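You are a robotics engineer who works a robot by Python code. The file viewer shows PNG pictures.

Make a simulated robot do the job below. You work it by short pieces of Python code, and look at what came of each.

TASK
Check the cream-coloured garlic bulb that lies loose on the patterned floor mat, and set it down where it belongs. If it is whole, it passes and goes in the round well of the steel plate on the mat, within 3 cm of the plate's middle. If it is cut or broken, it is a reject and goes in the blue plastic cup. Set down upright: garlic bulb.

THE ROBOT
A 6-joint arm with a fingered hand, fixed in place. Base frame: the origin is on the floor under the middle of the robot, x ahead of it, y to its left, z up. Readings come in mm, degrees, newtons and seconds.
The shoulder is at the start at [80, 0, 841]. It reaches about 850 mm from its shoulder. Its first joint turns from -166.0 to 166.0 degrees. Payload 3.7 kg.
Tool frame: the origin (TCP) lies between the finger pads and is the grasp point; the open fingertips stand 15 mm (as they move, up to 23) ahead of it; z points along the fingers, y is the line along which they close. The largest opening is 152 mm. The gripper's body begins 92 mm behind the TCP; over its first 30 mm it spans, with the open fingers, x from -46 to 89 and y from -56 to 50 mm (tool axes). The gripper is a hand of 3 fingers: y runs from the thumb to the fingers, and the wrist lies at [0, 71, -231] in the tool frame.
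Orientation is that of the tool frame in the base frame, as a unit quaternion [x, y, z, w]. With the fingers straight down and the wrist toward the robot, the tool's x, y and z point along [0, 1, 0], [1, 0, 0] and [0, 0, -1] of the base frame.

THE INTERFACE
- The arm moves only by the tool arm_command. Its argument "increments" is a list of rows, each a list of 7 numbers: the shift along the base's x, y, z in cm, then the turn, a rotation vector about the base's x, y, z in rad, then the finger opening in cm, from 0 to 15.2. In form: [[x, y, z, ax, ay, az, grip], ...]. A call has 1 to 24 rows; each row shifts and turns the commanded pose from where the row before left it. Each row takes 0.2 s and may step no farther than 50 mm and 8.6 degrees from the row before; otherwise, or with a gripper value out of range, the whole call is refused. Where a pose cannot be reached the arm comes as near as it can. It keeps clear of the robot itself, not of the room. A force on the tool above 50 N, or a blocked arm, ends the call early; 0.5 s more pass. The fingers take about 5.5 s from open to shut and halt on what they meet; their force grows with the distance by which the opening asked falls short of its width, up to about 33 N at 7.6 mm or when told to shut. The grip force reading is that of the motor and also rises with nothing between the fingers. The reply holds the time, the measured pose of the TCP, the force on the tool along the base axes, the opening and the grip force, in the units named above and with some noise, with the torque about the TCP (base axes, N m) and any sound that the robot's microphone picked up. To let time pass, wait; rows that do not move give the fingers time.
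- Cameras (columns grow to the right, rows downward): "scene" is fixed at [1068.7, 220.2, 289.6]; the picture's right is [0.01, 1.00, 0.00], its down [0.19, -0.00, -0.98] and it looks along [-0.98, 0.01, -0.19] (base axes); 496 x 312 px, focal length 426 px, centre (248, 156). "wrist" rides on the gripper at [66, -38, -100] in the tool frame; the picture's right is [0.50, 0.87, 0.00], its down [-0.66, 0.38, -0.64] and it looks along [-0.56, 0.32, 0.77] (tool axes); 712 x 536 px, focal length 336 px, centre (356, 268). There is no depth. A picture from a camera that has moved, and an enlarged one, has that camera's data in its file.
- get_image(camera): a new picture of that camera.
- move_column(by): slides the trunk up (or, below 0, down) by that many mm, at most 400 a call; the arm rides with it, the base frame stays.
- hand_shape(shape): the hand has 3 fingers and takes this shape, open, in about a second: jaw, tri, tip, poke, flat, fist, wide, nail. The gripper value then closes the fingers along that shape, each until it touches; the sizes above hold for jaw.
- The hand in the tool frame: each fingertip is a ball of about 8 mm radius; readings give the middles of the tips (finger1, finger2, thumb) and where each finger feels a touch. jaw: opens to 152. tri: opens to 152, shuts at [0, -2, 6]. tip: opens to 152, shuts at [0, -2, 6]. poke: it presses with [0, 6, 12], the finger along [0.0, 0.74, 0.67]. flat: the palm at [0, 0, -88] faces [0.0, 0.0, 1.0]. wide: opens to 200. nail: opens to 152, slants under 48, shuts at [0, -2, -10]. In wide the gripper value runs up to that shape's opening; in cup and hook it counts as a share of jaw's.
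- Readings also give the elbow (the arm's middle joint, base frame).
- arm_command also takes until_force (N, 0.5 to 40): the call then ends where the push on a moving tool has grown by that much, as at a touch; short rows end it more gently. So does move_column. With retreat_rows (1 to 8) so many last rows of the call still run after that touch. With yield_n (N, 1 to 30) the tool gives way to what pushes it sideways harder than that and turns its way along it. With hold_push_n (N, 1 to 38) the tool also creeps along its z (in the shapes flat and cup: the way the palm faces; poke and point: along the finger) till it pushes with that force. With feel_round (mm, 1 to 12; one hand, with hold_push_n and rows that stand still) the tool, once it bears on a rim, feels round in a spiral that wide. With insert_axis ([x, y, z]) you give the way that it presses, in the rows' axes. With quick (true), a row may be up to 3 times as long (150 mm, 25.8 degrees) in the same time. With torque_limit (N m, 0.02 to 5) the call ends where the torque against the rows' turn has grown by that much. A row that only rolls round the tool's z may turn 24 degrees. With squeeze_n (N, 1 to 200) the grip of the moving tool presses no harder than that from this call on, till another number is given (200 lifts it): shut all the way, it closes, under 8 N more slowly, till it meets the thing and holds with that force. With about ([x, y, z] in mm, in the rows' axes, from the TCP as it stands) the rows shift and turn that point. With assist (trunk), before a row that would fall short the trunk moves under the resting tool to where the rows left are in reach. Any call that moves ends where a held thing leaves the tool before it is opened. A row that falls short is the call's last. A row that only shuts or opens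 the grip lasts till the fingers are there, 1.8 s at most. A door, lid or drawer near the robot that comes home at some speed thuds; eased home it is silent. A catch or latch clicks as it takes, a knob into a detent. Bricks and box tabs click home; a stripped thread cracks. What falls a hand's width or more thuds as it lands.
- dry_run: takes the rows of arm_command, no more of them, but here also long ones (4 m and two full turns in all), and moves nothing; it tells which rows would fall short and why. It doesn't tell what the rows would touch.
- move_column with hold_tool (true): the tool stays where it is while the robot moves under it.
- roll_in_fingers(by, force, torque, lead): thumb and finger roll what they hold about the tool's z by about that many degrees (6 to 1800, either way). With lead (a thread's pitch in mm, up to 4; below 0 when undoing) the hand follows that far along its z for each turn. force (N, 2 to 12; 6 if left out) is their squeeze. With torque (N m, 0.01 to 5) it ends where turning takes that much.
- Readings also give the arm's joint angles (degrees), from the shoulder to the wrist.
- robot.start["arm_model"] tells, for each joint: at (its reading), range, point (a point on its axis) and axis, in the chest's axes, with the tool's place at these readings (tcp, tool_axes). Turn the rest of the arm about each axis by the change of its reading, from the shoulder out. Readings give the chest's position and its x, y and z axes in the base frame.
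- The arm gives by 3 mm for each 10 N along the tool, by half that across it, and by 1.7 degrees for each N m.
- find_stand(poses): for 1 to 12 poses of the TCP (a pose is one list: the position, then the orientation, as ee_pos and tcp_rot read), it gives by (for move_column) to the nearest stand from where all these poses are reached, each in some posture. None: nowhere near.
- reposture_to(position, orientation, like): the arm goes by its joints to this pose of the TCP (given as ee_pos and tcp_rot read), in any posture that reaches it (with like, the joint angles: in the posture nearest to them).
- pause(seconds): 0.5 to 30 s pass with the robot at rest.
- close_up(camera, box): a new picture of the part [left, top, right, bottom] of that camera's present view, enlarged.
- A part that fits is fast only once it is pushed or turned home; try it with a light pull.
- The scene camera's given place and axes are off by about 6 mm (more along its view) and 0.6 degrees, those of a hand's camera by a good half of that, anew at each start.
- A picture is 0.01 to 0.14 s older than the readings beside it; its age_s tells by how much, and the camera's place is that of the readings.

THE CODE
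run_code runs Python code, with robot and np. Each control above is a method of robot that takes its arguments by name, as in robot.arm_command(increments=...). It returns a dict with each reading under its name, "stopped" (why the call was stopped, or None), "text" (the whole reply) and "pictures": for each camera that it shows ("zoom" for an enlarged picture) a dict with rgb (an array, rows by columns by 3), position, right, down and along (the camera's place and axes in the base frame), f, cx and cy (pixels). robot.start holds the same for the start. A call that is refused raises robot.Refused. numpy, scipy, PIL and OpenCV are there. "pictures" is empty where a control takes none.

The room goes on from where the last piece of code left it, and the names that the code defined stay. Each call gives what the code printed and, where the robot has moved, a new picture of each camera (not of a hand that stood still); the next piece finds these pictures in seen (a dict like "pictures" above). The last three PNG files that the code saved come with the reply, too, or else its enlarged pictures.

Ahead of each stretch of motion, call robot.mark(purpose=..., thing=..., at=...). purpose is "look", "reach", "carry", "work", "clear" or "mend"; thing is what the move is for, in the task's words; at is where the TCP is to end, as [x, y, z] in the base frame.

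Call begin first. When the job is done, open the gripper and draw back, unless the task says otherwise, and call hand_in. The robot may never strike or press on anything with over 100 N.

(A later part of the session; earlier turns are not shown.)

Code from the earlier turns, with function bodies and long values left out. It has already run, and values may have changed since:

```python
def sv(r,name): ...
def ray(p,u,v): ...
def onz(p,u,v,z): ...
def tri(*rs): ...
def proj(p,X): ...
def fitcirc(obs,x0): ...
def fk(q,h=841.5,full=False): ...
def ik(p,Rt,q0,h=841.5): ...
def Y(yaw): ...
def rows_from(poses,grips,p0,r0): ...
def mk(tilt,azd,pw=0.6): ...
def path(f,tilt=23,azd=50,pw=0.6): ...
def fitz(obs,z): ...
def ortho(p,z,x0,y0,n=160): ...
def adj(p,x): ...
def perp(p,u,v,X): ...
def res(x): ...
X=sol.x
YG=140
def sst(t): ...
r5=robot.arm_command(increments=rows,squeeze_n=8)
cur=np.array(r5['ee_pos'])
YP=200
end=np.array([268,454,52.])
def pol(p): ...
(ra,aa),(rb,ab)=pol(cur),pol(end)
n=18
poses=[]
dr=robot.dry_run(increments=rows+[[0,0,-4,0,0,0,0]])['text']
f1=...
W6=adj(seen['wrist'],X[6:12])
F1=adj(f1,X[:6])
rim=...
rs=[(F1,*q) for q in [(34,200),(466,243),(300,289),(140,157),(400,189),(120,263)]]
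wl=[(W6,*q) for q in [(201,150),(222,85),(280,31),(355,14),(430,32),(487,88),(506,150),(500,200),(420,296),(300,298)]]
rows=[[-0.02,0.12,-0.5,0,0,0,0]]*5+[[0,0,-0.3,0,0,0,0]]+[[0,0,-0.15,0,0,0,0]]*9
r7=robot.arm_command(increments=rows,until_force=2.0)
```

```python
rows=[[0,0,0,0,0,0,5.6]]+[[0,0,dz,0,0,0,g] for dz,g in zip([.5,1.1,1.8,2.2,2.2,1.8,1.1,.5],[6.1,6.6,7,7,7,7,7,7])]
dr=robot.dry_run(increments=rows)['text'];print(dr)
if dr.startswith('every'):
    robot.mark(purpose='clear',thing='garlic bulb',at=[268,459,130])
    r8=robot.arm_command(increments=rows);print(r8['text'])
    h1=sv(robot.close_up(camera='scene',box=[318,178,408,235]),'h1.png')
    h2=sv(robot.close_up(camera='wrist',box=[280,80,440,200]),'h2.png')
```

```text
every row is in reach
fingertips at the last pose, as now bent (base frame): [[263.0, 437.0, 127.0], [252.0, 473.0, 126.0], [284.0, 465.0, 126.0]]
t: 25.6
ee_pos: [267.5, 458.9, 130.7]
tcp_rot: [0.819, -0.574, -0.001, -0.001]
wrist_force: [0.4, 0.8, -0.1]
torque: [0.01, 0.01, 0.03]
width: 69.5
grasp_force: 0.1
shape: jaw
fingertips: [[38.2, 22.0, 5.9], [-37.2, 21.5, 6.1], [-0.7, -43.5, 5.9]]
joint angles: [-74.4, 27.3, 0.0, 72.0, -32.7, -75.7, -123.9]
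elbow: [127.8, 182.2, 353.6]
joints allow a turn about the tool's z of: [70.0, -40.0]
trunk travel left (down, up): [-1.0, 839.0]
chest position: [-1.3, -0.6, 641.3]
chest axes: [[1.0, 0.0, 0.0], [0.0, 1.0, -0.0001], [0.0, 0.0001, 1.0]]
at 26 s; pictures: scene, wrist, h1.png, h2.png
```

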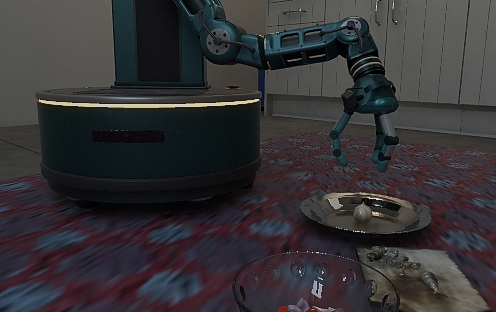

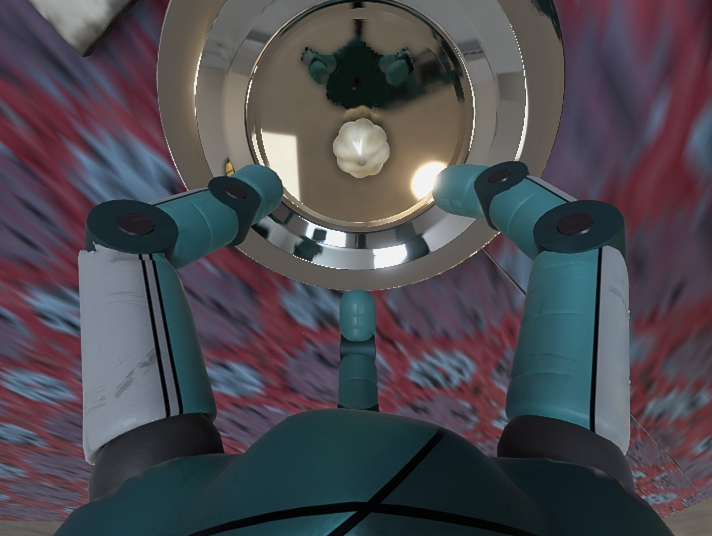

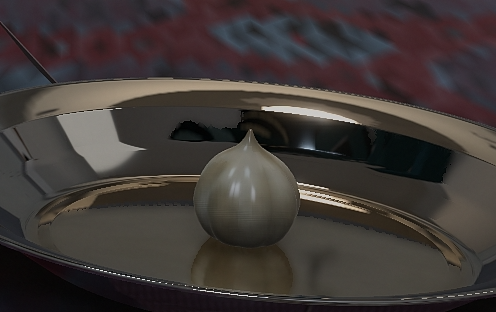

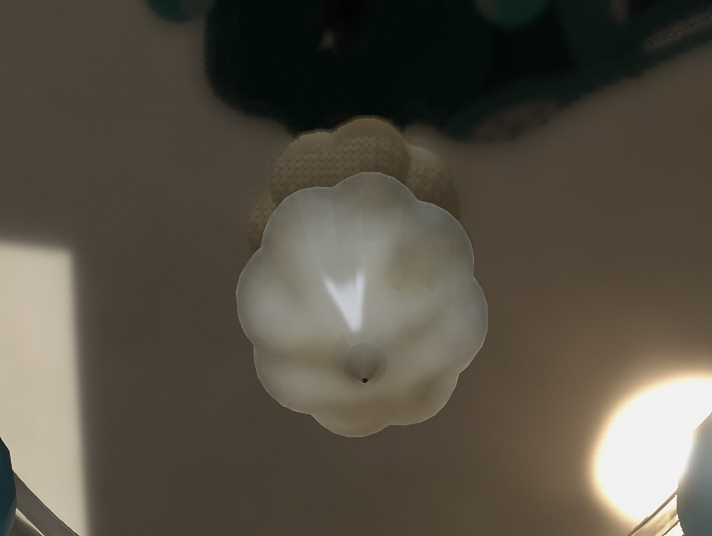

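```python
W8=adj(seen['wrist'],X[6:12]);H1=adj(h1,X[:6]);H2=adj(h2,X[6:12])
c,_=tri(ray(H1,246,199),ray(H2,362,306));t,_=tri(ray(H1,250.5,130),ray(H2,365,380))
pc,e=fitz([(W8,*q) for q in [(169,0),(157,80),(168,155),(250,259),(300,283),(400,286),(470,256),(552,155),(564,75),(554,0)]],21.5)
print(c,t,pc,e,'off',np.linalg.norm(c[:2]-pc[:2]),'lean',np.degrees(np.arctan2(np.linalg.norm((t-c)[:2]),(t-c)[2])))
```

```text
[263.83587909 456.96999663  11.28556726] [263.19613463 457.29616711  37.11156397] [264.9 458.1 124.9] 1.3 off 1.5521794160977793 lean 1.5927053638947894
at 26 s; pictures: none, as the robot has not moved
```

Request:
hand_in()

```text
Handed in.
```

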